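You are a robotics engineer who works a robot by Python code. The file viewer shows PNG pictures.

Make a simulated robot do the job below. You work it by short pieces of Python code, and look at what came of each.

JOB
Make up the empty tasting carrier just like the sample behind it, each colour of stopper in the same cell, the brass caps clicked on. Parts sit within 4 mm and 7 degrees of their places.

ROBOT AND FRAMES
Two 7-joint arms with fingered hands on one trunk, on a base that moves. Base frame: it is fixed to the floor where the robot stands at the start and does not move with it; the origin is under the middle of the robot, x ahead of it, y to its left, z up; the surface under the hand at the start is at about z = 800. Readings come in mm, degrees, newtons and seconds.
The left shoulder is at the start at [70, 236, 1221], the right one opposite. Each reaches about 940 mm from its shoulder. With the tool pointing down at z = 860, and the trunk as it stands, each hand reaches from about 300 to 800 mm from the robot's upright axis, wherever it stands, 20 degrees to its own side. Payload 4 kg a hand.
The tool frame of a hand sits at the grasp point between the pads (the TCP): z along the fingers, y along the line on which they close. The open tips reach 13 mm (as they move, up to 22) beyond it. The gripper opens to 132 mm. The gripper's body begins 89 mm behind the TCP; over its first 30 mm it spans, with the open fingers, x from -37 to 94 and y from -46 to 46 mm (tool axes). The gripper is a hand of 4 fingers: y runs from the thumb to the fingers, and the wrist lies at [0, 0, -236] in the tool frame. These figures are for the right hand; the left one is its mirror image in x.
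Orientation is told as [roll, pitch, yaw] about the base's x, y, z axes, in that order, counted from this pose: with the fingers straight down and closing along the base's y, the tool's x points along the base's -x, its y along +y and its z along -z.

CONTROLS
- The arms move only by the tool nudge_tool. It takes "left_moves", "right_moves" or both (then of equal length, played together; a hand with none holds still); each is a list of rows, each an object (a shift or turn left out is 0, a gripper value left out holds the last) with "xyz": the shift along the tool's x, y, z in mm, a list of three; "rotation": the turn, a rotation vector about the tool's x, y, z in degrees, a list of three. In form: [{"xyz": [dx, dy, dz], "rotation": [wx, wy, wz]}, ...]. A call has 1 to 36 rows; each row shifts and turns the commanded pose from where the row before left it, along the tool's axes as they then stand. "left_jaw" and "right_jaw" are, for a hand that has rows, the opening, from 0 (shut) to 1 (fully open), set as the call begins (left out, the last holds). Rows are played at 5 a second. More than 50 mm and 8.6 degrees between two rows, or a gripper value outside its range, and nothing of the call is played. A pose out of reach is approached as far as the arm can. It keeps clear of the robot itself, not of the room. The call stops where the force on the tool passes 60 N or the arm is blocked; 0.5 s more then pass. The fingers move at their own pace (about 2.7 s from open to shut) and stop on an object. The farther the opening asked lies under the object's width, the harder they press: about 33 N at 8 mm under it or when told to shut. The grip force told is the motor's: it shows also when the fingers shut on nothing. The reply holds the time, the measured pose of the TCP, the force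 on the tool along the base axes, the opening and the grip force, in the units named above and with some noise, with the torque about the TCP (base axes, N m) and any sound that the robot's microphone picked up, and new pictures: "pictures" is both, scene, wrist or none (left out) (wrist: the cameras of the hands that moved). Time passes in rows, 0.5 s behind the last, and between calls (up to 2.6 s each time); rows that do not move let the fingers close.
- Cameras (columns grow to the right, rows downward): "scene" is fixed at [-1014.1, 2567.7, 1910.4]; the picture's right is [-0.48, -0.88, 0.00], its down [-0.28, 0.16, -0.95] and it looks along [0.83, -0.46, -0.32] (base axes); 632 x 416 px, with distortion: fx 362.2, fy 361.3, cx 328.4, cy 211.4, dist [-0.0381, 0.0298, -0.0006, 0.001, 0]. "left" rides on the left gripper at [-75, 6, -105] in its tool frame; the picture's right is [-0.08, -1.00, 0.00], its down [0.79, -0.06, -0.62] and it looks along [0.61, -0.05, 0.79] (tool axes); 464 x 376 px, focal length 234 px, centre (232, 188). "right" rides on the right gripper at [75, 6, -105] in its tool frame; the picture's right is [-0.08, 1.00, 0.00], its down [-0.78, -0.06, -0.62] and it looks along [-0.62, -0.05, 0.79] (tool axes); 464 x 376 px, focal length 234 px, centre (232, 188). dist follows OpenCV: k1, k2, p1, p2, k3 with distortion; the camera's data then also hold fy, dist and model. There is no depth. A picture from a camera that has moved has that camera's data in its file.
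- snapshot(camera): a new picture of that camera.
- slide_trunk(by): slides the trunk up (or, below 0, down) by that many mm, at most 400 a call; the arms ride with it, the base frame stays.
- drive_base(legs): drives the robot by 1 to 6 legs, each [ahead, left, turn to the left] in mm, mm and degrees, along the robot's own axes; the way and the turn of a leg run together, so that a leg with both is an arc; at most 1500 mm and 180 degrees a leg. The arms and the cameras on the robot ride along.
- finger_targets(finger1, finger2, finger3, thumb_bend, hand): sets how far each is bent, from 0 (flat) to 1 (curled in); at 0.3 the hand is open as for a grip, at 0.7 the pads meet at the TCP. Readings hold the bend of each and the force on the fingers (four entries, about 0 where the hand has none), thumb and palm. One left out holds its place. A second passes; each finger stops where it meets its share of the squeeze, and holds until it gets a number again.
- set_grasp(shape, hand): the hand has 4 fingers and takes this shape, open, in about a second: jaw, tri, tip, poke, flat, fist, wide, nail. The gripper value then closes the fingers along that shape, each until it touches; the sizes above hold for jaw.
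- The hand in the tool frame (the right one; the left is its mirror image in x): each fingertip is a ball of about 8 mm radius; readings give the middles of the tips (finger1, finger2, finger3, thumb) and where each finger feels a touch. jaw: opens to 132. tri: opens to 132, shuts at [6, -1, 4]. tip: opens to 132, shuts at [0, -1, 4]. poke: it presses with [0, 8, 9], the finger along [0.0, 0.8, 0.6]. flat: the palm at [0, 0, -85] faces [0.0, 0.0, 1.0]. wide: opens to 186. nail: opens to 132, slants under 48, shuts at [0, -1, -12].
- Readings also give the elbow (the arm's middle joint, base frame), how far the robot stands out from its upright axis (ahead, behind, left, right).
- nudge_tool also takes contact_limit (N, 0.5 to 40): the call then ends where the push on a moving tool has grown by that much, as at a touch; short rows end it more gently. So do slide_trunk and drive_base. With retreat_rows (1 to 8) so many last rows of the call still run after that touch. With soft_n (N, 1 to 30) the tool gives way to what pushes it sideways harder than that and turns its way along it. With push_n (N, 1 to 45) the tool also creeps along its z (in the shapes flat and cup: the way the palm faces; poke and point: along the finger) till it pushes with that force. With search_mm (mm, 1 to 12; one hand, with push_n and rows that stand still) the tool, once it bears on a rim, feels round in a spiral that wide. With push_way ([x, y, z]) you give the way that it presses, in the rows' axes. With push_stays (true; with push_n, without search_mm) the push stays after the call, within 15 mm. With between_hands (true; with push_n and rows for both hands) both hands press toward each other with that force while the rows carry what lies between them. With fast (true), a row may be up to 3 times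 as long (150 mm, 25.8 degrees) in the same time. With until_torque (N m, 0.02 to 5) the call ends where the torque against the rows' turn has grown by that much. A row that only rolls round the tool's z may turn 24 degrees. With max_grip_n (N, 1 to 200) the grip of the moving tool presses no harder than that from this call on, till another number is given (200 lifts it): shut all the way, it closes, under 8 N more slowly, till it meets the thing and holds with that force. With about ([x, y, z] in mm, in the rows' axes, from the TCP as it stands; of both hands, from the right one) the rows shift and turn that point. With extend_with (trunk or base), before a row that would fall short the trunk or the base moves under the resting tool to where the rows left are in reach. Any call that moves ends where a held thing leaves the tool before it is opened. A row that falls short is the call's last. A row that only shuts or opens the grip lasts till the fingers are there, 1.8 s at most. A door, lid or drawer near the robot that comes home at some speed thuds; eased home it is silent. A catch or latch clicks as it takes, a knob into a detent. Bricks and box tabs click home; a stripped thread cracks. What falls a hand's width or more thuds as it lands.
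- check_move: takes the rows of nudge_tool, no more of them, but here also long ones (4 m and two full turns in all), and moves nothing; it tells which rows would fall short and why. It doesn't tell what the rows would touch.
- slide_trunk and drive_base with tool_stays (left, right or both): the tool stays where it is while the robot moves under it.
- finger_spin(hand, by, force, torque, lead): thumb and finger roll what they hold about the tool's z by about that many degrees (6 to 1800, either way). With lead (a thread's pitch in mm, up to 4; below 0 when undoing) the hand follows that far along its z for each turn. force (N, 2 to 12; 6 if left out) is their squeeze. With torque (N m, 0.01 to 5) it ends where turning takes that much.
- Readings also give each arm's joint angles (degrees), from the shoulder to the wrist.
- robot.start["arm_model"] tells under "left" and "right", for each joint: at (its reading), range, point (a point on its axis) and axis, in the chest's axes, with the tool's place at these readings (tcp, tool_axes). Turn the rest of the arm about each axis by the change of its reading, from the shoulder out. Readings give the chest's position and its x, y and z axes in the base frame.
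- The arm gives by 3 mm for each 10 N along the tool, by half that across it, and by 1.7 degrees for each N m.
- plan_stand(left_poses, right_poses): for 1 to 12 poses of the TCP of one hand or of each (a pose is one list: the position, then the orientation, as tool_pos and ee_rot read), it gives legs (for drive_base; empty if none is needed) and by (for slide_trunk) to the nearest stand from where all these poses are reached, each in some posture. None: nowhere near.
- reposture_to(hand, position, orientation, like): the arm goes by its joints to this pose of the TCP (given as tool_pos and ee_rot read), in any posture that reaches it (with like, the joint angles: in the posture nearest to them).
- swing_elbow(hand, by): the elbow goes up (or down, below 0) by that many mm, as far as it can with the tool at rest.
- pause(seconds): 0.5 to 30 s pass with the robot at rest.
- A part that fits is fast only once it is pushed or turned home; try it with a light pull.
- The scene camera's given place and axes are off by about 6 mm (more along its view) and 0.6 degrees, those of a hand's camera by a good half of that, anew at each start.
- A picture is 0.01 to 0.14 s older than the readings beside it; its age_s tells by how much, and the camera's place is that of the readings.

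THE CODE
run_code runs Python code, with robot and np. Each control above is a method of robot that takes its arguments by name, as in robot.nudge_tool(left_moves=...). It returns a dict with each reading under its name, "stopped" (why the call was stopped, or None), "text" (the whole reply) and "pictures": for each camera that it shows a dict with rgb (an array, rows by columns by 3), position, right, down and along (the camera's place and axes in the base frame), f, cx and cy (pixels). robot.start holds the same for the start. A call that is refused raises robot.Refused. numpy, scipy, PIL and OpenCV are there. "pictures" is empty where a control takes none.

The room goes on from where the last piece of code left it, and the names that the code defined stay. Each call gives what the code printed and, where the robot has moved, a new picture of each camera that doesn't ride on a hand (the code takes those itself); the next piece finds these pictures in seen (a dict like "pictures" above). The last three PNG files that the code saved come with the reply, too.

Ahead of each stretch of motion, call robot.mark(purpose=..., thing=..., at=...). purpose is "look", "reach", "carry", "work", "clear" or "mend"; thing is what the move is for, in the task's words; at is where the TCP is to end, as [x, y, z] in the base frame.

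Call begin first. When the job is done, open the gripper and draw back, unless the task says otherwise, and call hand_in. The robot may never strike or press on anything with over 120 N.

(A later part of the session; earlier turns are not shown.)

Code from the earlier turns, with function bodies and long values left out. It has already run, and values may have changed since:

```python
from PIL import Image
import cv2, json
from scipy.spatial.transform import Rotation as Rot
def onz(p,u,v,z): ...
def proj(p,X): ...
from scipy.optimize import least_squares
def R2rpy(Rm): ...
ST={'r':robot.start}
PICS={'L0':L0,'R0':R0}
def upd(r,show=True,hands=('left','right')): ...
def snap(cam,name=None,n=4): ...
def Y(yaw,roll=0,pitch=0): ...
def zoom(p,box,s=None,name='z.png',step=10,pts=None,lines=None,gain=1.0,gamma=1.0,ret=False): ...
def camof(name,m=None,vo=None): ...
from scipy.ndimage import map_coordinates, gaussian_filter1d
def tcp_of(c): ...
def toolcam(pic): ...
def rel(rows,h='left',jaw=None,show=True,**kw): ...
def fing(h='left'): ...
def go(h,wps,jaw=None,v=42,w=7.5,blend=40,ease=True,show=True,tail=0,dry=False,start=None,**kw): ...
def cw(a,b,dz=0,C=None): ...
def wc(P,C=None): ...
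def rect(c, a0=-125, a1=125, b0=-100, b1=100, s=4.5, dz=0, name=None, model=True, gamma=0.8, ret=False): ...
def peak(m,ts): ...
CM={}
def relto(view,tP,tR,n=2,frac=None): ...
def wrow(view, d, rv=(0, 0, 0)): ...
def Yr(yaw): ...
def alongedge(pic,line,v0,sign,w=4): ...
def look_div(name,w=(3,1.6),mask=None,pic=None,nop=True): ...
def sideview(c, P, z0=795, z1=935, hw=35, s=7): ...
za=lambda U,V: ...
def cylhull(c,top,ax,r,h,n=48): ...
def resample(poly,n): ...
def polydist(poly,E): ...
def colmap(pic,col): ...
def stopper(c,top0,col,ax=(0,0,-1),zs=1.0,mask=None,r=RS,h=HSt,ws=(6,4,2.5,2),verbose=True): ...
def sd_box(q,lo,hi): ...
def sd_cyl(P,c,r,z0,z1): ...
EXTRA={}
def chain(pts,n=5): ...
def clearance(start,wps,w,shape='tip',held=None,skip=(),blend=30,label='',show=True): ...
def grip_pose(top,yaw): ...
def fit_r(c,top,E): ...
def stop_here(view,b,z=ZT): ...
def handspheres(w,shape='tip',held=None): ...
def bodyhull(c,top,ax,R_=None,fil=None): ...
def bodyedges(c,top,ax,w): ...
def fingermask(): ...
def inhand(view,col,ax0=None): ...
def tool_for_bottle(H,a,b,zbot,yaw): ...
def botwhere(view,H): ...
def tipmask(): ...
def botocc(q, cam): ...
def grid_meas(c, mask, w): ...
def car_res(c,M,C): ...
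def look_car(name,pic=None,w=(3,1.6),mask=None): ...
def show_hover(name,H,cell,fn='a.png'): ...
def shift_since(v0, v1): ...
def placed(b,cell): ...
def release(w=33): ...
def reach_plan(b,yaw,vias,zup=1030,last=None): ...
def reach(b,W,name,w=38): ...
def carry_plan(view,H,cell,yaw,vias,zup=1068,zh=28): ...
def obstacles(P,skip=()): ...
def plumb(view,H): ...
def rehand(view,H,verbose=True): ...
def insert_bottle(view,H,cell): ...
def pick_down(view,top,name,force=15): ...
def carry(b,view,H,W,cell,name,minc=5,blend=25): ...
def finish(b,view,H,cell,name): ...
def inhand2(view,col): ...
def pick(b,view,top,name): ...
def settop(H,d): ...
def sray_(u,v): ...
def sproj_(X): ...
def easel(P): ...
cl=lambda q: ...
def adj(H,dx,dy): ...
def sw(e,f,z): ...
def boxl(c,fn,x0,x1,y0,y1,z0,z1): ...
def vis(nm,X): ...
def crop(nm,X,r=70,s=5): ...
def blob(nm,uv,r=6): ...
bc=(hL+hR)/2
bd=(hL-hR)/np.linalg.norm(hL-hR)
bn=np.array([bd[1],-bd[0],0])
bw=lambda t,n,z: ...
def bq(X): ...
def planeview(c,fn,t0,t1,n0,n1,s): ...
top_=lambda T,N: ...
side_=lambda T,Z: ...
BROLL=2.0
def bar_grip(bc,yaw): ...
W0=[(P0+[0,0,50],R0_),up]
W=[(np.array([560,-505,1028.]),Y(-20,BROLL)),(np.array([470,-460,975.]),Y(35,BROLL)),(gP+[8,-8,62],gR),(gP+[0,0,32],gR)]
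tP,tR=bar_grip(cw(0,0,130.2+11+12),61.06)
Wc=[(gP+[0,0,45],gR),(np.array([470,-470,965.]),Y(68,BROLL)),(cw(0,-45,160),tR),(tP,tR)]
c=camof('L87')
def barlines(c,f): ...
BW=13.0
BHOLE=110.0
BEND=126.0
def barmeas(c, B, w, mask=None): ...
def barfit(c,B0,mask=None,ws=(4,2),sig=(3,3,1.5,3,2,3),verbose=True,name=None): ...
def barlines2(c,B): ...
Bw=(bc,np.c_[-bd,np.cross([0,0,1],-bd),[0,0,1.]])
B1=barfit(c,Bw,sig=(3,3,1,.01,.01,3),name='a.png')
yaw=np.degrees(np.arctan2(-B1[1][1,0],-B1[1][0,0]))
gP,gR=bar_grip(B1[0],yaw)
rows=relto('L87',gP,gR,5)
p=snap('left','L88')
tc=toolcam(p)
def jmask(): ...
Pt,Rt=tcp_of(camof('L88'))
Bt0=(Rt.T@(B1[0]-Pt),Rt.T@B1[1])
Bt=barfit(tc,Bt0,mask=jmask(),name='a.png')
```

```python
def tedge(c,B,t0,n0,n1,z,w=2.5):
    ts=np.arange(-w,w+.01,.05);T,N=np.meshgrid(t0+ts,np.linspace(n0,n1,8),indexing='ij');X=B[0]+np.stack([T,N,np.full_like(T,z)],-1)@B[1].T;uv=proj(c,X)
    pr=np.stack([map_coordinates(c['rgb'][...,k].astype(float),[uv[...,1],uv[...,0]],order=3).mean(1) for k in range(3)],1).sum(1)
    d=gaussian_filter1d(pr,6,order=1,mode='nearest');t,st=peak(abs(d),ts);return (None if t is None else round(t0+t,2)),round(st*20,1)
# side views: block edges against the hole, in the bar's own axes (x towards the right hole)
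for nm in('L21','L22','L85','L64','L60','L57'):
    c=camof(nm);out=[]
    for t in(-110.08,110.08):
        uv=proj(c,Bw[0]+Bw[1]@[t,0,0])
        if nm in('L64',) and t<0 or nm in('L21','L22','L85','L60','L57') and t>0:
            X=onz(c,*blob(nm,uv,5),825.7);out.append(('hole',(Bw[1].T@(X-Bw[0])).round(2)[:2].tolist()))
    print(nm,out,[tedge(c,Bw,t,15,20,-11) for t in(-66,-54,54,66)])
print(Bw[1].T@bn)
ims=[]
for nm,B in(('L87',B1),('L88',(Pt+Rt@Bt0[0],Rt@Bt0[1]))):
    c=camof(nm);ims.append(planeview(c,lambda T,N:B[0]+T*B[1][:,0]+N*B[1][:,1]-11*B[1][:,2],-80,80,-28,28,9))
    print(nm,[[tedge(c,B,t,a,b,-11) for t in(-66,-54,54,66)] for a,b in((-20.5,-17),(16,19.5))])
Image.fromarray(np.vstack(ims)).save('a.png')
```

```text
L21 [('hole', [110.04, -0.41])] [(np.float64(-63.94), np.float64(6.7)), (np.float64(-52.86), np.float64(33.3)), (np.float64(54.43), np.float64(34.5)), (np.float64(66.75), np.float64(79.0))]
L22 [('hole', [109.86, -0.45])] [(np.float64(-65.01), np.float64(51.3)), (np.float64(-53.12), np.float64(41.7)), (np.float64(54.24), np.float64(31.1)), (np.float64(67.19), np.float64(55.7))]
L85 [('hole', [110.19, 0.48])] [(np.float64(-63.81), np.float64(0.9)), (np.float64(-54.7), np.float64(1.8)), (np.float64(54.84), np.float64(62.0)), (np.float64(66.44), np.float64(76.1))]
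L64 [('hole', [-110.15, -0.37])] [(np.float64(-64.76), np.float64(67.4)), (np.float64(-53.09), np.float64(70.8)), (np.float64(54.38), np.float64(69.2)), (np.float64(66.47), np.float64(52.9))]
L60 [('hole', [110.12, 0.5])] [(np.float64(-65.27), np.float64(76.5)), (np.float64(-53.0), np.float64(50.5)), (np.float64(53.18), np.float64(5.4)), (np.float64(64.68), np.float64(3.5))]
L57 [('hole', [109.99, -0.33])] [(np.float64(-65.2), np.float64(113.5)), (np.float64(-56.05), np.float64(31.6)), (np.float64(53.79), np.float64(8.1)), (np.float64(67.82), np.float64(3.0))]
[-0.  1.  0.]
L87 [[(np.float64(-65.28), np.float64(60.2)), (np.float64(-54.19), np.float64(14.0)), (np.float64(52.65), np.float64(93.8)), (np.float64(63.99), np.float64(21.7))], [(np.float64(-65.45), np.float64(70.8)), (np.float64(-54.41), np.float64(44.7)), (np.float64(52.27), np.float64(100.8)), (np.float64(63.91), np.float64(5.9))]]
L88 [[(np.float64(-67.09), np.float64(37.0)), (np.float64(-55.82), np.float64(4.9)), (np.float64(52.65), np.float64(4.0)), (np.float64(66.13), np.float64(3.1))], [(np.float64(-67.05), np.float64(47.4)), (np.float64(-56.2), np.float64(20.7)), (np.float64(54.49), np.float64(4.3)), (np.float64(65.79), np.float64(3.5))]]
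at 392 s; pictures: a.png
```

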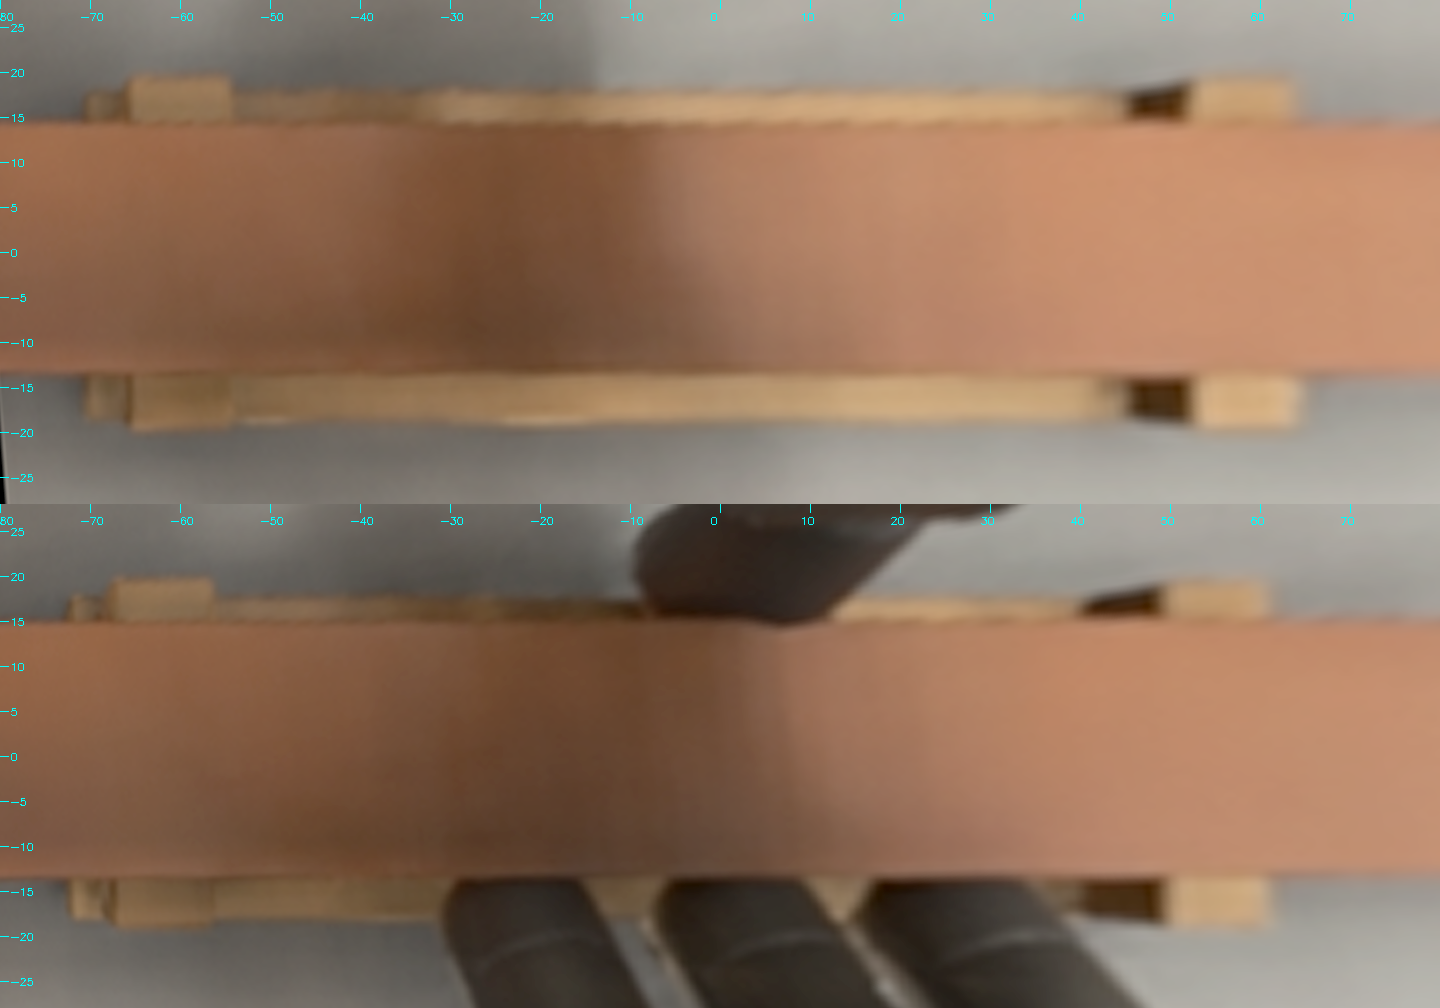

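```python
print('ends in tool',(Bt[0]+Bt[1]@[110,0,0]).round(2),(Bt[0]+Bt[1]@[-110,0,0]).round(2))
def pinlines(c,a,b,r=3.4,z0=105,z1=130.2):
    an=np.linspace(0,6.283,40);pts=np.r_[cw(a+r*np.cos(an),b+r*np.sin(an),z0),cw(a+r*np.cos(an),b+r*np.sin(an),z1-1),cw(a+(r-1)*np.cos(an),b+(r-1)*np.sin(an),z1)]
    h=cv2.convexHull(proj(c,pts).astype(np.float32))[:,0];return [cl(h),proj(c,cw(a+(r-1)*np.cos(an),b+(r-1)*np.sin(an),z1))]
rowsI=[]
for a,L in((110,['L60','L61','L73','L81','L85']),(-110,['L77','L78','L64','L68','L70'])):
    ims=[]
    for nm in L:
        c=camof(nm);u,v=proj(c,cw(a,0,119));r=max(18,234/((cw(a,0,119)-c['position'])@c['along'])*13);im=zoom(PICS[nm],(u-r,v-r,u+r,v+r),300/(2*r),step=0,ret=True,lines=pinlines(c,a,0),gamma=.8);cv2.putText(im,nm,(5,20),0,.6,(255,255,255),2);ims.append(im[:298,:298])
    rowsI.append(np.hstack(ims))
Image.fromarray(np.vstack(rowsI)).save('a.png')
```

```text
ends in tool [109.92  -1.1   -0.74] [-110.07   -0.94    1.55]
at 392 s; pictures: a.png
```

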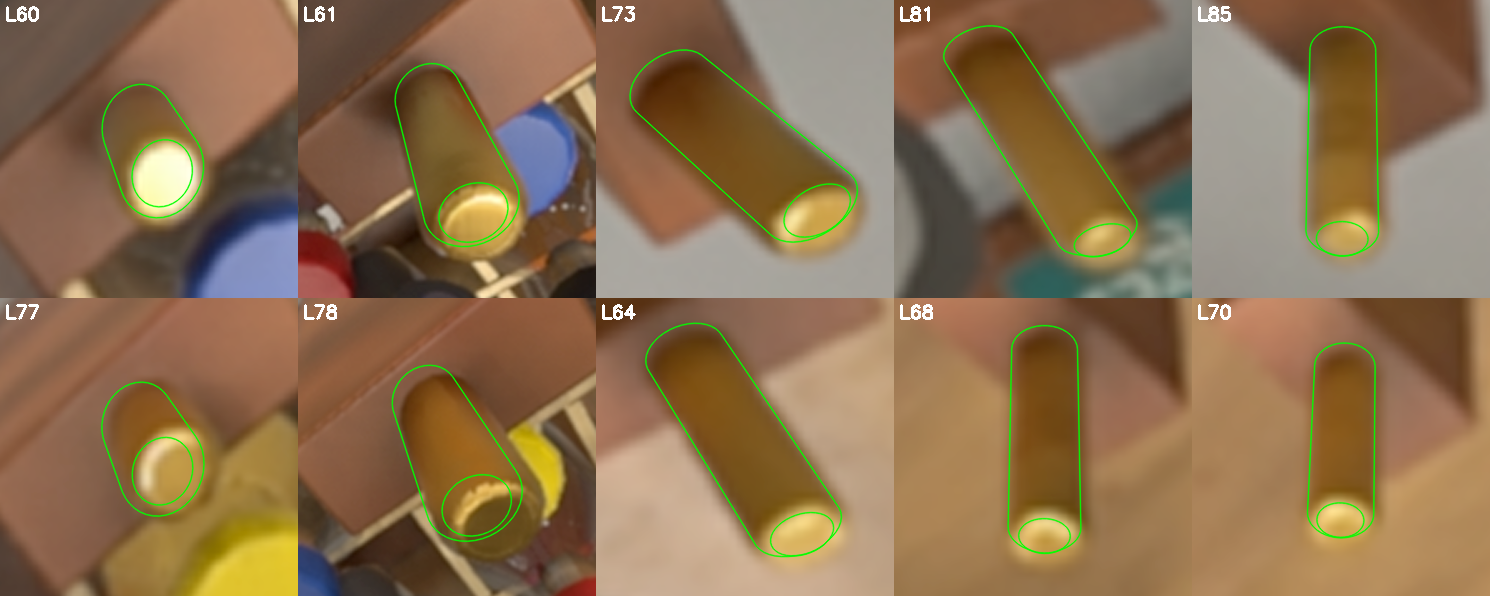

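```python
EXTRA.pop('bar',None)
Hb=(np.array([-0.1,Bt[0][1],0.2]),Rot.from_rotvec([2.4,0.2,-0.06],degrees=True).as_matrix()@np.diag([1,-1,-1.]))
ea=cw(1,0,0)-cw(0,0,0);eb=cw(0,1,0)-cw(0,0,0);RBAR=np.c_[-ea,np.cross([0,0,1],-ea),[0,0,1.]]
def tool_for_bar(Hb,a,b,ztop):
    R_=RBAR@Hb[1].T;return cw(a,b,ztop)-R_@Hb[0],R_
tP,tR=tool_for_bar(Hb,0,0,154);print(tP,R2rpy(tR))
P0,R0_=tcp_of(camof('L88'))
W=[(P0+[0,0,50],R0_),(np.array([450,-450,965.]),Y(68,BROLL)),(cw(0,-60,165),tR),(tP+[0,0,7],tR),(tP,tR)]
held=[(*(Hb[0]+Hb[1]@[t,n,-6]),7) for t in np.linspace(-120,120,41) for n in(-7,0,7)]
print(clearance((P0,R0_),W,26,shape='jaw',held=held,blend=25,skip=('table',)))
go('left',W,dry=True,start=(P0,R0_),blend=25,v=36)
```

```text
[ 574.74 -544.53 1019.38] [ 2.4  -0.2  60.99]
 clearance {'posts': (10.7, 1.0, [-108.0, -1.0, 7.0])}
10.7
12 ['every row is in reach', 'left fingertips at the last pose, as now bent (base frame): [[569.0, -518.0, 1016.0], [558.0, -538.0, 1016.0], [547.0, -558.0, 1016.0], [591.0, -556.0, 1016.0]]']
at 392 s; pictures: scene
```

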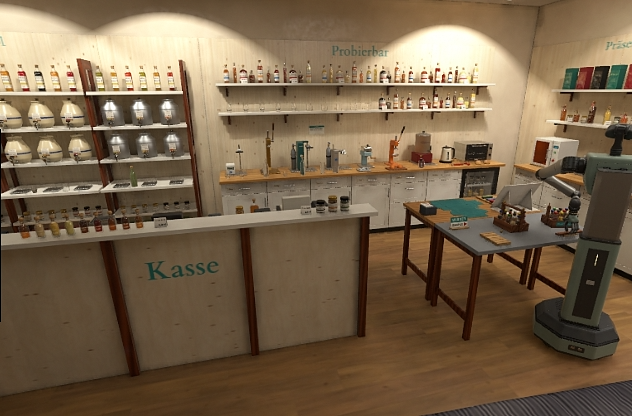

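```python
robot.mark(purpose='carry',thing='handle bar',at=[float(a) for a in tP-[0,0,35.5]])
go('left',W,start=(P0,R0_),blend=25,v=36,tail=2);fing()
def barmask():
    m=jmask();cv2.fillPoly(m,[np.array([(214,0),(300,0),(243,302),(206,300)],np.int32)],1);return m
look_car('L89',mask=barmask());c=camof('L89');tc=toolcam(PICS['L89'])
Bt2=barfit(tc,Bt,mask=jmask(),sig=(.2,3,1.5,3,2,3));print(Bt2[0],Rot.from_matrix(Bt2[1]@np.diag([1,-1,-1])).as_rotvec(degrees=True))
def barwhere(view,B):
    P,Rt=tcp_of(camof(view));o=[wc(P+Rt@(B[0]+B[1]@[t,0,z])) for t in(-110,110) for z in(0,-12)]
    print('left hole top/bottom',o[0].round(2),o[1].round(2),' right',o[2].round(2),o[3].round(2));return o
barwhere('L89',Bt2);barwhere('L89',Hb)
zoom(PICS['L89'],(0,0,464,376),2.8,'a.png',step=0,pts=[m[3] for m in CM['L89']],lines=barlines2(tc,Bt2))
```

```text
t 395.0 stopped None base [161.2, -259.7, -56.1] chest [161.5, -263.7, 1390.7]
left pos [573.5, -545.9, 1020.5] rot [2.5, -0.2, 60.8] F [-0.4, 0.2, -0.2] T [-0.03, 0.02, 0.04] w 22.4 gf 20.0 q [102.0, 37.4, -116.7, 111.3, -68.4, 4.3, 8.9]
  >> left joints allow a turn about the tool's z of: [190.0, -160.0]
tips [[-23.5, 18.3, 5.7], [-0.2, 18.3, 4.7], [23.1, 17.9, 5.6], [0.7, -19.5, 3.2]] ff [6.0, 6.3, 6.1, 0.1, 18.4, 0.0] bend [0.64, 0.64, 0.64, 0.63]
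L89 n [3, 13] med 0.06 voff [ 0.94  0.36  0.8  -0.01  0.02 -0.01]
bar fit n 76 dx [-0.03  0.09  1.21 -4.29  0.04 -0.04] med 0.24 hole res [-0.09  0.97] side bias [np.float64(0.05), np.float64(-0.06)]
[-0.12 -1.05 -0.8 ] [-1.32  0.56  0.  ]
left hole top/bottom [106.64   0.5  154.75] [106.57  -0.3  142.78]  right [-113.35   -0.27  156.07] [-113.42   -1.07  144.09]
left hole top/bottom [106.63   0.36 154.44] [106.63   0.34 142.44]  right [-113.37   -0.27  154.38] [-113.36   -0.29  142.38]
at 395 s; pictures: scene, a.png
```

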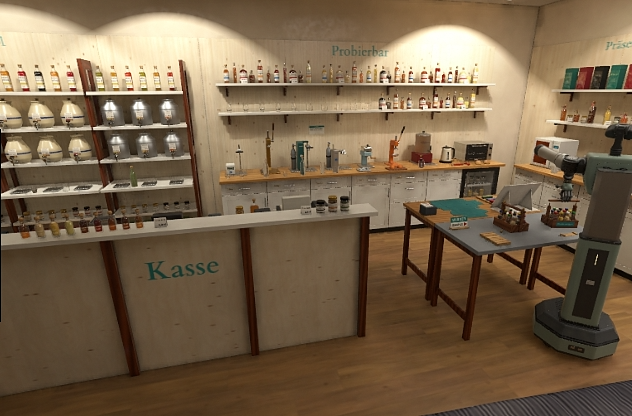

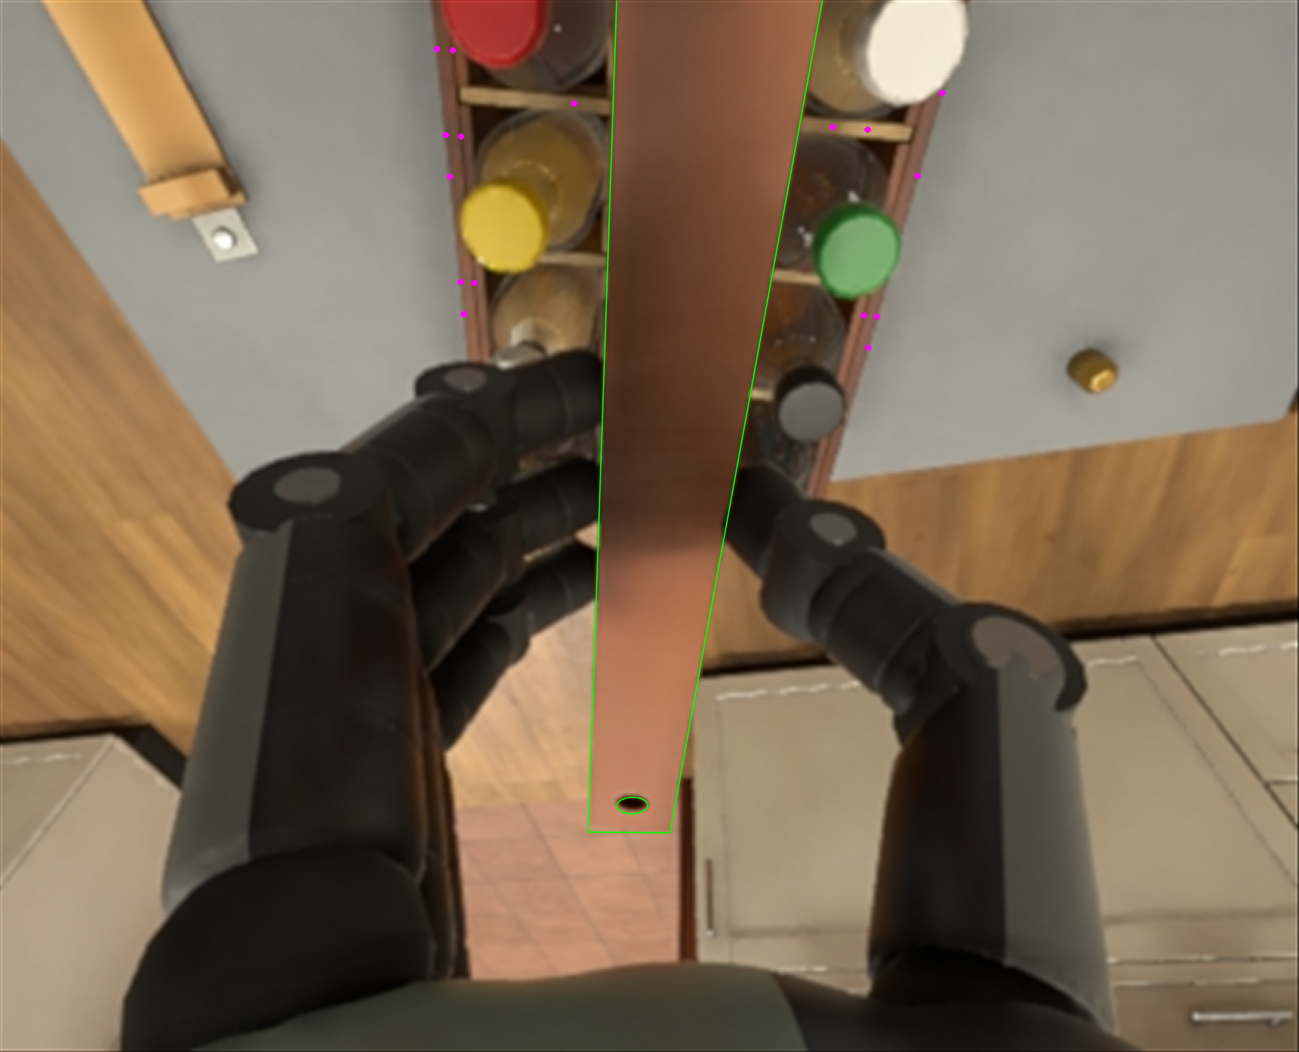

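```python
print(blob('L88',(225.8,286.4),7),blob('L89',(225.8,286.4),7))
im=rect(c,-70,95,-95,95,6,model=True,ret=True)
Image.fromarray(im).save('a.png')
def divpos(c,a,b0,b1,dz=-2):
    ts=np.arange(-5,5.01,.05);T,N=np.meshgrid(a+ts,np.linspace(b0,b1,10),indexing='ij');uv=proj(c,cw(T,N,dz))
    pr=np.stack([map_coordinates(c['rgb'][...,k].astype(float),[uv[...,1],uv[...,0]],order=3).mean(1) for k in range(3)],1).sum(1);d=gaussian_filter1d(pr,5,order=1,mode='nearest')
    return [None if x[0] is None else round(float(a+x[0]),2) for x in(peak(d,ts),peak(-d,ts))]
for a,b0,b1 in((50.4,-70,-60),(50.4,-40,-30),(50.4,35,45),(50.4,60,70),(0,-40,-30),(0,35,45),(-50.4,39,43)):print(a,b0,divpos(c,a,b0,b1,0))
```

```text
(np.float64(225.61239435651956), np.float64(286.72185130894854)) (np.float64(225.71251048996186), np.float64(286.58254255158903))
50.4 -70 [48.24, 52.92]
50.4 -40 [48.73, 52.86]
50.4 35 [48.68, 52.75]
50.4 60 [48.17, 52.79]
0 -40 [-1.9, 2.45]
0 35 [-1.72, 2.51]
-50.4 39 [-51.93, -47.79]
at 395 s; pictures: a.png
```

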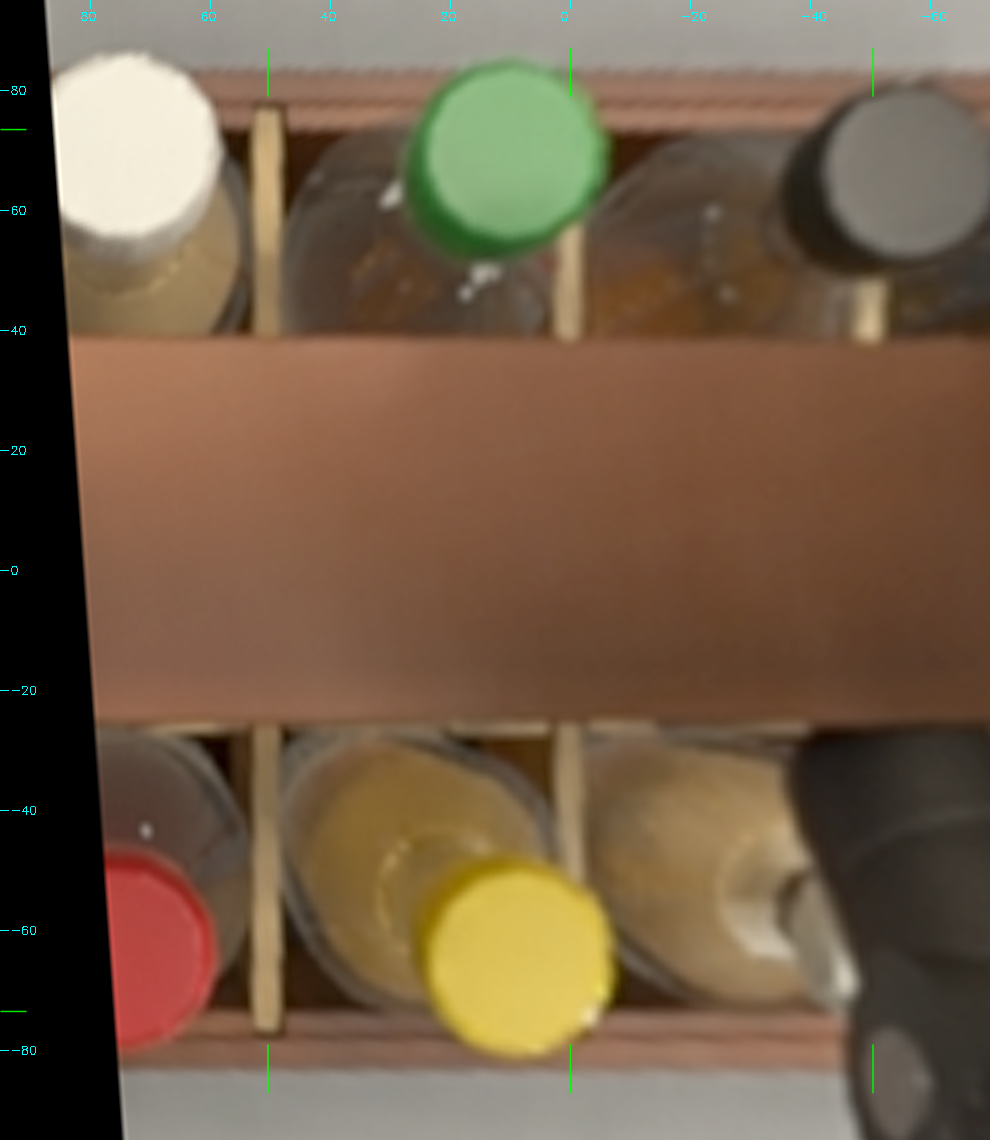

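```python
tP,tR=tool_for_bar(Hb,-0.6,0,147.5);rows=relto('L89',tP,tR,3);print(np.sum(rows,0).round(2))
rel(rows,contact_limit=3);
look_car('L90',mask=barmask());c=camof('L90');barwhere('L90',Hb);print(blob('L90',(225.8,286.4),7))
for a,b0,b1 in((50.4,-70,-60),(50.4,-40,-30),(50.4,39,47),(50.4,60,70),(0,-40,-30),(0,39,47),(-50.4,41,44)):print(a,b0,np.mean(divpos(c,a,b0,b1,-2.2)).round(2))
zoom(PICS['L90'],(100,0,380,330),3,'a.png',step=0,pts=[m[3] for m in CM['L90']])
```

```text
[-2.74 -0.24  6.92  0.1   0.02 -0.16]
t 395.9 stopped None base [161.2, -259.7, -56.1] chest [161.8, -263.7, 1390.7]
left pos [574.9, -545.4, 1013.9] rot [2.3, -0.2, 61.0] F [0.1, 0.6, -0.8] T [0.01, 0.0, 0.03] w 22.4 gf 20.3 q [101.2, 37.7, -117.0, 111.1, -67.9, 3.5, 8.5]
  >> left joints allow a turn about the tool's z of: [190.0, -160.0]
L90 n [2, 13] med 0.05 voff [-0.13 -0.34  1.32 -0.01  0.   -0.01]
left hole top/bottom [109.44   1.27 147.53] [109.43   1.24 135.53]  right [-110.56    0.86  147.56] [-110.57    0.83  135.56]
(np.float64(225.70360915467765), np.float64(286.68729054396323))
50.4 -70 50.46
50.4 -40 50.58
50.4 39 50.46
50.4 60 50.38
0 -40 -0.27
0 39 -0.03
-50.4 41 -51.03
at 396 s; pictures: scene, a.png
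```

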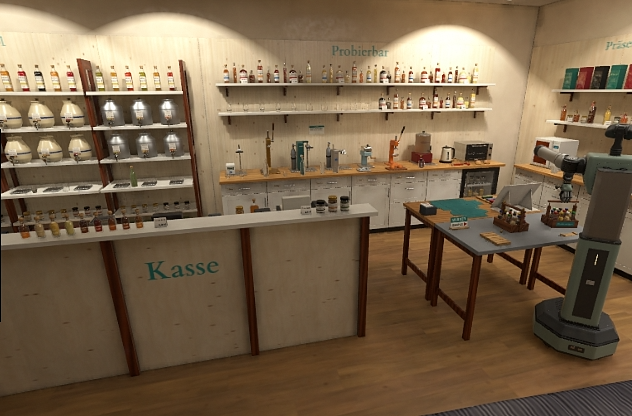

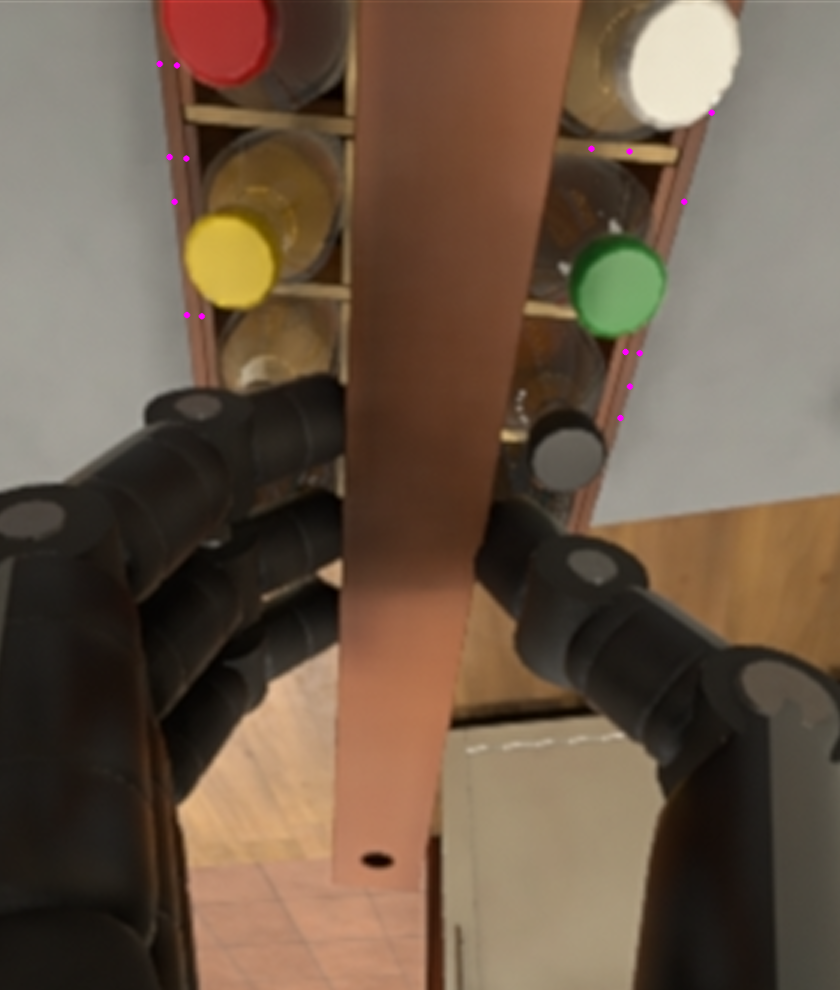

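```python
rows=[wrow('L90',(0.4,-0.65,-1.2))]+[wrow('L90',(0,0,-1.6))]*6
rel(rows,contact_limit=2)
look_car('L91',mask=barmask());c=camof('L91');barwhere('L91',Hb);print(blob('L91',(225.8,286.4),7));fing()
zoom(PICS['L91'],(150,180,320,330),6,'a.png',step=0,lines=pinlines(c,-110,0,3.5,106.5,131.2))
```

```text
t 397.7 stopped None base [161.2, -259.7, -56.1] chest [161.8, -263.8, 1390.7]
left pos [574.7, -543.4, 1003.1] rot [2.3, -0.2, 61.0] F [0.0, 0.4, -0.8] T [0.01, -0.01, 0.0] w 22.1 gf 20.2 q [100.0, 37.4, -117.4, 110.5, -67.1, 2.4, 8.2]
  >> left joints allow a turn about the tool's z of: [190.0, -160.0]
L91 n [2, 12] med 0.05 voff [-0.18  0.63  1.43 -0.02  0.01 -0.02]
left hole top/bottom [109.75  -0.06 136.64] [109.75  -0.08 124.65]  right [-110.25   -0.27  136.68] [-110.25   -0.29  124.68]
(np.float64(226.71136864754317), np.float64(287.99291656458706))
tips [[-23.0, 16.6, 5.5], [0.2, 17.6, 4.4], [22.9, 17.2, 5.5], [-0.6, -20.4, 3.5]] ff [6.1, 5.4, 6.5, 0.0, 18.1, 0.0] bend [0.64, 0.65, 0.65, 0.63]
at 398 s; pictures: scene, a.png
```

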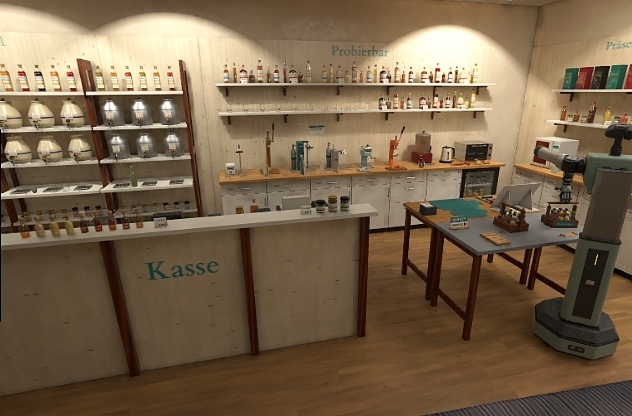

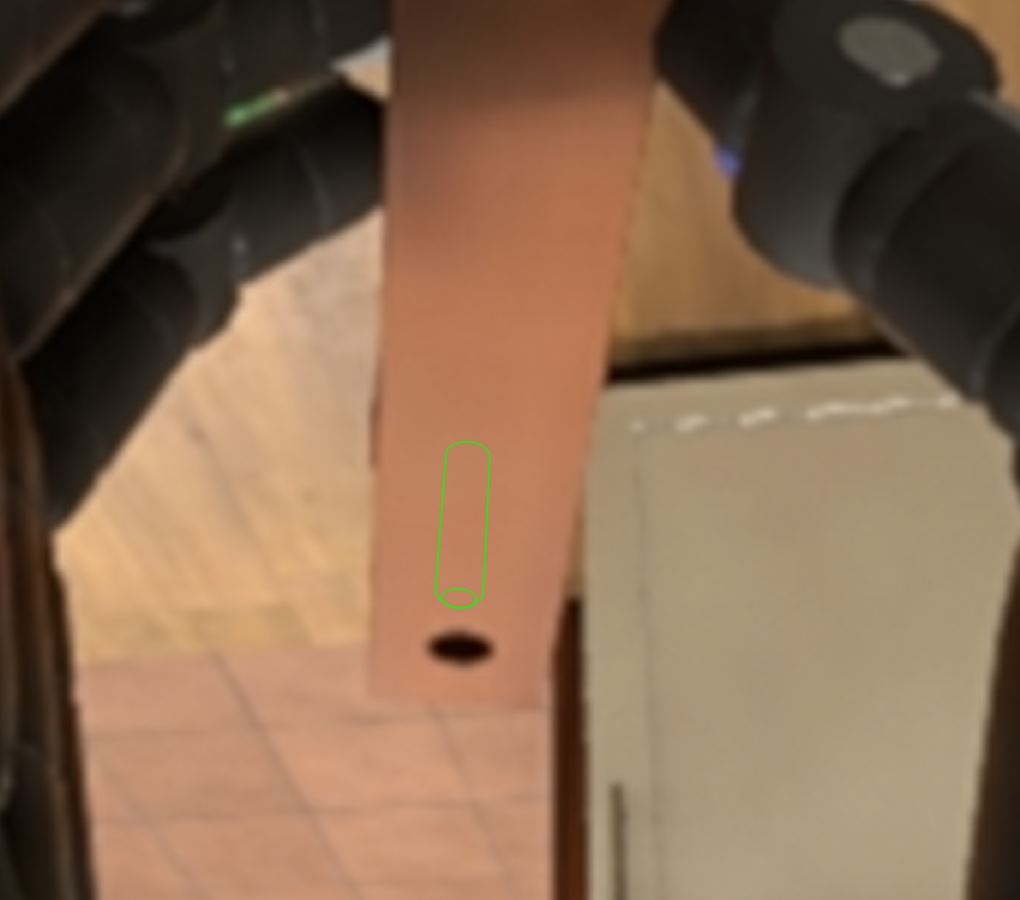

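```python
for nm in('L90','L91'):
    B_=barfit(toolcam(PICS[nm]),Bt,mask=jmask(),sig=(.3,3,2,.3,3,3));print(nm,B_[0],Rot.from_matrix(B_[1]@np.diag([1,-1,-1])).as_rotvec(degrees=True));barwhere(nm,B_)
Image.fromarray(np.hstack([zoom(PICS[n],(170,0,320,310),3.5,step=20,ret=True,lines=barlines2(toolcam(PICS[n]),Bt)) for n in('L90','L91')])).save('a.png')
r=ST['r'];print(r['left_touch'],r['text'][-300:])
```

```text
bar fit n 73 dx [-0.12 -0.09  1.18  0.07  0.32  0.06] med 0.19 hole res [-0.03  0.17] side bias [np.float64(0.03), np.float64(-0.05)]
L90 [-0.21 -0.87 -0.76] [ 3.04  0.28 -0.12]
left hole top/bottom [109.55   1.04 148.36] [109.53   1.15 136.36]  right [-110.45    0.87  148.67] [-110.47    0.97  136.67]
bar fit n 76 dx [-0.2   0.51  1.23  0.09 -0.18  0.17] med 0.23 hole res [-0.15  0.01] side bias [np.float64(0.08), np.float64(-0.08)]
L91 [-0.29 -1.46 -0.84] [ 3.06  0.78 -0.22]
left hole top/bottom [109.93   0.1  136.57] [109.81   0.22 124.57]  right [-110.06    0.54  138.8 ] [-110.18    0.66  126.8 ]
[[-22.7, 11.6, 5.2], [-0.3, 11.3, 4.7], [23.5, 10.4, 6.1], [0.3, -13.8, 3.4]] n about the tool's z of: [190.0, -160.0]
trunk travel left (down, up): [-871.0, 69.0]
robot x, y, heading: [161.2, -259.7, -56.1]
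stands out: [533.0, 288.0, 502.0, 580.0]
chest position: [161.8, -263.8, 1390.7]
chest axes: [[0.5583, -0.8297, -0.003], [0.8297, 0.5583, 0.0006], [0.0012, -0.0028, 1.0]]
at 398 s; pictures: a.png
```

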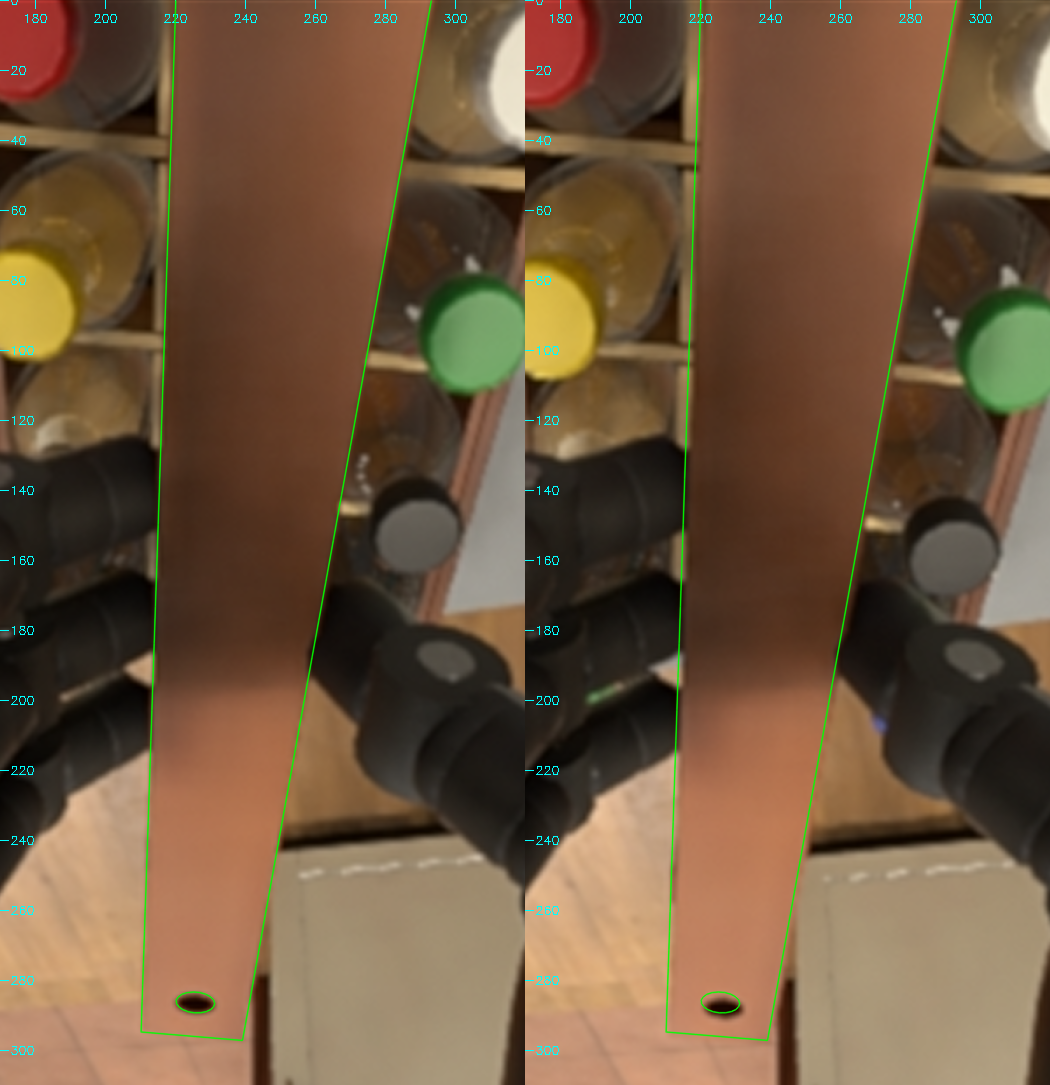

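```python
rows=[wrow('L91',(0,0.3,-2.5))]+[wrow('L91',(0,0,-2.5))]*5+[wrow('L91',(0,0,-1.5))]*6
rel(rows,contact_limit=4)
look_car('L92',mask=barmask());c=camof('L92');fing()
B_=barfit(toolcam(PICS['L92']),B_,mask=jmask(),sig=(.3,3,2,.3,3,3));barwhere('L92',B_)
zoom(PICS['L92'],(150,180,320,330),6,'a.png',step=0)
```

```text
t 400.6 stopped stopped in row 12 (left hand): the force on the tool changed by as much as was asked; the commanded pose now lies on the row's line, as far along as the tool got base [161.2, -259.7, -56.1] chest [161.8, -263.8, 1390.6]
left pos [575.0, -543.3, 983.6] rot [2.3, -0.1, 60.8] F [0.1, -0.1, 0.4] T [-0.01, -0.03, 0.02] w 22.0 gf 20.5 q [97.7, 37.0, -118.0, 109.1, -65.7, 0.6, 7.2]
  >> left joints allow a turn about the tool's z of: [180.0, -170.0]
  >> stopped in row 12 (left hand): the force on the tool changed by as much as was asked; the commanded pose now lies on the row's line, as far along as the tool got
L92 n [2, 10] med 0.08 voff [-0.52  0.41  0.73 -0.01 -0.   -0.01]
tips [[-23.0, 16.6, 5.5], [0.2, 17.6, 4.4], [22.9, 17.2, 5.5], [-0.6, -20.4, 3.5]] ff [6.5, 5.7, 5.9, 0.0, 18.0, 0.0] bend [0.64, 0.64, 0.64, 0.63]
bar fit n 71 dx [ 0.09 -0.5   2.09 -0.02  0.05 -0.3 ] med 0.33 hole res [-0.13 -0.1 ] side bias [np.float64(-0.0), np.float64(0.03)]
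left hole top/bottom [110.05   0.22 119.66] [109.93   0.33 107.66]  right [-109.94   -0.6   121.8 ] [-110.06   -0.48  109.8 ]
at 401 s; pictures: scene, a.png
```

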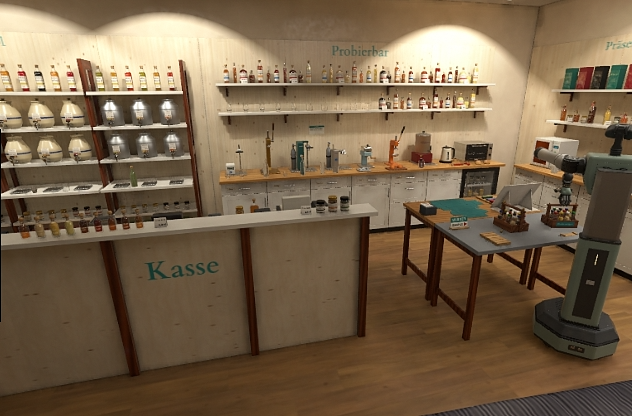

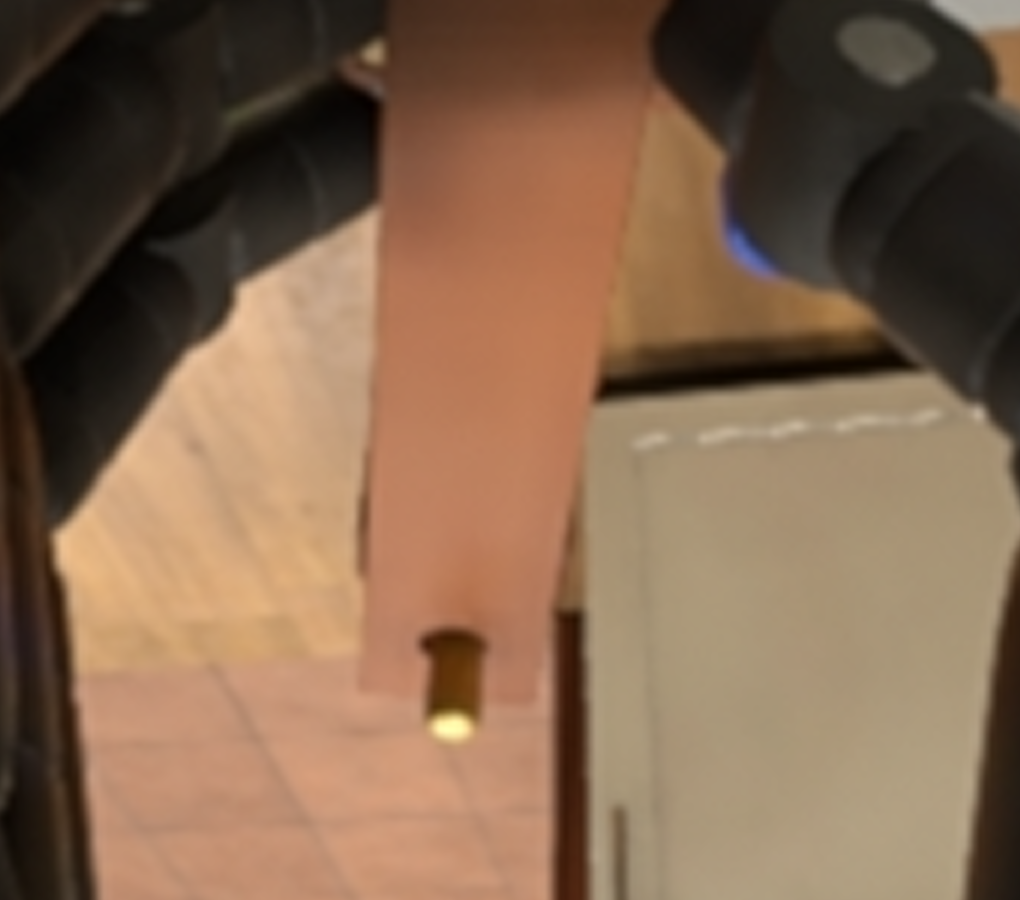

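```python
C2=np.array([745,-695,810.]);C1=np.array([699,40,810.])
def seenin(X,dmax=330):
    o=[]
    for nm in PICS:
        if nm[0]!='L':continue
        ok,d,uv=vis(nm,X)
        if ok and np.linalg.norm(camof(nm)['position']-X)<dmax:o.append((nm,int(np.linalg.norm(camof(nm)['position']-X)),uv.round().astype(int).tolist()))
    return o
print(seenin(C2,380));print(seenin(C1,420));S1=sw(110,0,992);S2=sw(-110,0,992);print(seenin(S1,260));print(seenin(S2,260))
def tile(L,X,mm=22,px=290,lines=None,cols=5):
    ims=[]
    for nm in L:
        c=camof(nm);u,v=proj(c,X);r=234/((X-c['position'])@c['along'])*mm;im=zoom(PICS[nm],(u-r,v-r,u+r,v+r),px/(2*r),step=0,ret=True,gamma=.8,lines=lines(c) if lines else None);cv2.putText(im,nm,(5,20),0,.6,(255,255,255),2);ims.append(im[:px-2,:px-2])
    while len(ims)%cols:ims.append(ims[0]*0)
    return np.vstack([np.hstack(ims[i:i+cols]) for i in range(0,len(ims),cols)])
Image.fromarray(tile(['L71','L72','L89','L92','L82','L81','L77','L68','L70','L90'],C2)).save('a.png')
```

```text
[('L9', 327, [422, 163]), ('L10', 315, [428, 168]), ('L11', 307, [436, 176]), ('L30', 351, [185, 293]), ('L34', 378, [230, 262]), ('L35', 347, [225, 299]), ('L44', 379, [117, 127]), ('L45', 316, [85, 154]), ('L49', 363, [328, 243]), ('L71', 281, [175, 139]), ('L72', 260, [169, 153]), ('L78', 327, [154, 207]), ('L82', 318, [121, 182])]
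[('L4', 375, [274, 208]), ('L5', 372, [274, 206]), ('L6', 302, [291, 246]), ('L7', 290, [292, 265]), ('L13', 333, [363, 258]), ('L14', 320, [377, 279]), ('L19', 368, [393, 280]), ('L20', 361, [403, 295]), ('L24', 337, [326, 266]), ('L25', 317, [331, 287]), ('L31', 314, [259, 258]), ('L32', 295, [259, 281]), ('L55', 236, [381, 4]), ('L84', 419, [125, 256])]
[('L37', 242, [368, 362]), ('L83', 179, [238, 335])]
[]
at 401 s; pictures: a.png
```

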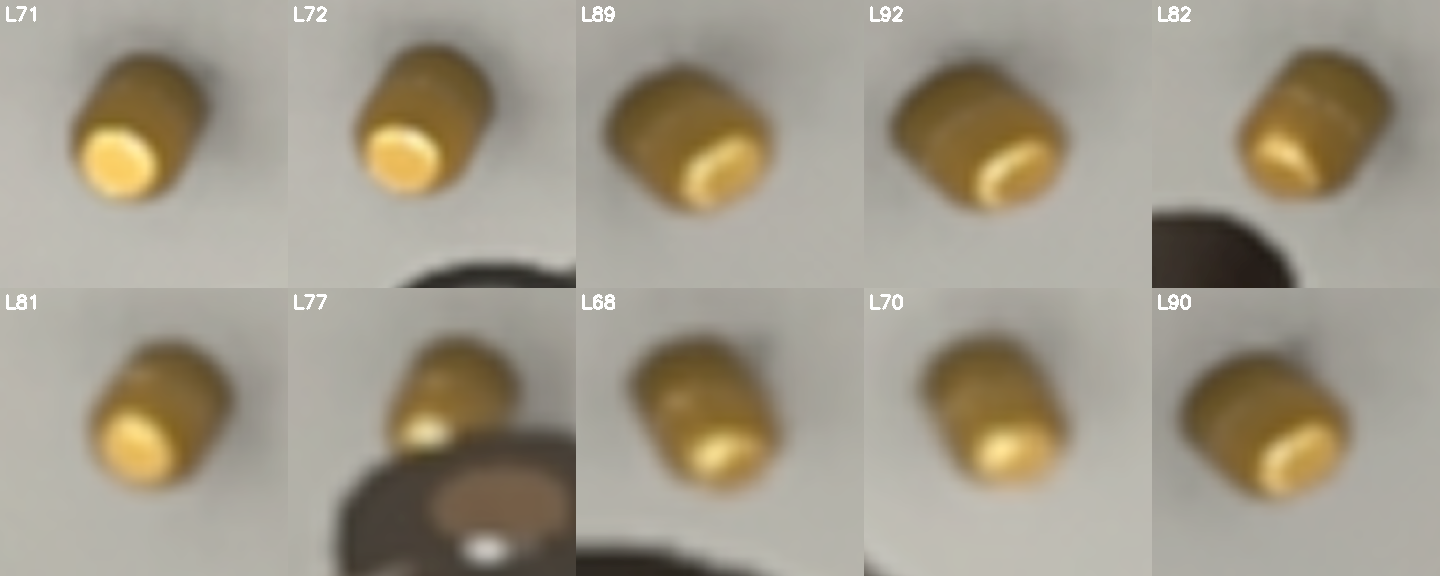

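```python
CAPP=dict(r=8.3,h1=14.,r2=5.5,h=17.)
def caphull(c,base,ax=np.array([0,0,1.]),p=None):
    p=p or CAPP;ax=np.array(ax,float);e1=np.cross(ax,[0.3,1,0.1]);e1/=np.linalg.norm(e1);e2=np.cross(ax,e1);an=np.linspace(0,6.283,48)[:,None];ci=np.cos(an)*e1+np.sin(an)*e2
    pts=np.r_[base+p['r']*ci,base+p['r']*ci+ax*p['h1'],base+p['r2']*ci+ax*p['h']];uv=proj(c,pts);from scipy.spatial import ConvexHull
    return uv[ConvexHull(uv).vertices]
def capedges(c,base,ax=(0,0,1),w=3,mask=None,n=40):
    q,nr=resample(caphull(c,base,ax),n);ts=np.arange(-w,w+.01,.1);im=c['rgb'].astype(float);E=[]
    cm=(im[...,0]-im[...,2])/(im.sum(2)+30)
    for p_,n_ in zip(q,nr):
        xy=p_+ts[:,None]*n_;u=np.round(xy).astype(int)
        if (u<0).any() or (u[:,0]>463).any() or (u[:,1]>375).any() or (mask is not None and mask[u[:,1],u[:,0]].any()):continue
        m=gaussian_filter1d(map_coordinates(im[...,2],[xy[:,1],xy[:,0]],order=3),4,order=1,mode='nearest')*10;t,st=peak(m,ts)
        if t is not None and st>6:E.append(p_+t*n_)
    return np.array(E)
def capfit(views,base0,free=(),z=802.):
    base=np.r_[base0[:2],z];cs=[camof(v) for v in views];off=np.zeros((len(cs),2))
    for w in(5,3,2,2):
        Es=[capedges(c,base+[*o,0],w=w) for c,o in zip(cs,off)]
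        def res(x):
            p=dict(CAPP);p.update(zip(free,x[2:]));o=x[2+len(free):].reshape(-1,2)
            return np.r_[np.concatenate([polydist(caphull(c,np.r_[x[:2]+oo,z],p=p),E)/.3 for c,E,oo in zip(cs,Es,o)]),o.ravel()/1.0]
        s=least_squares(res,np.r_[base[:2],[CAPP[k] for k in free],off.ravel()],loss='soft_l1');base=np.r_[s.x[:2],z];CAPP.update(zip(free,map(float,s.x[2:])));off=s.x[2+len(free):].reshape(-1,2)
    print('cap',base.round(2),{k:round(v,2) for k,v in CAPP.items()},'off',off.round(1).tolist(),'med',np.median(abs(s.fun)*.3).round(2));return base
V2=['L71','L72','L89','L92','L82','L81','L68','L70','L90','L9'];CB2=capfit(V2,C2,('r','h1','r2','h'))
Image.fromarray(tile(V2,C2,lines=lambda c:[cl(caphull(c,CB2))])).save('a.png')
V1=['L6','L7','L13','L14','L24','L25','L31','L32','L4','L19'];Image.fromarray(tile(V1,C1,lines=lambda c:[cl(caphull(c,np.r_[C1[:2],802]))])).save('b.png')
zoom(PICS['L83'],(195,280,290,350),10,'c.png',step=10,gamma=.7)
```

```text
cap [ 740.88 -692.14  802.  ] {'r': 8.55, 'h1': 14.01, 'r2': 7.85, 'h': 16.83} off [[2.9, -0.4], [2.5, 1.1], [-0.3, 0.0], [-0.1, 0.4], [-0.7, -0.5], [0.4, -1.0], [-0.7, -0.4], [-0.6, -0.1], [-0.2, 0.4], [-0.1, 0.7]] med 0.09
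at 401 s; pictures: a.png, b.png, c.png
```

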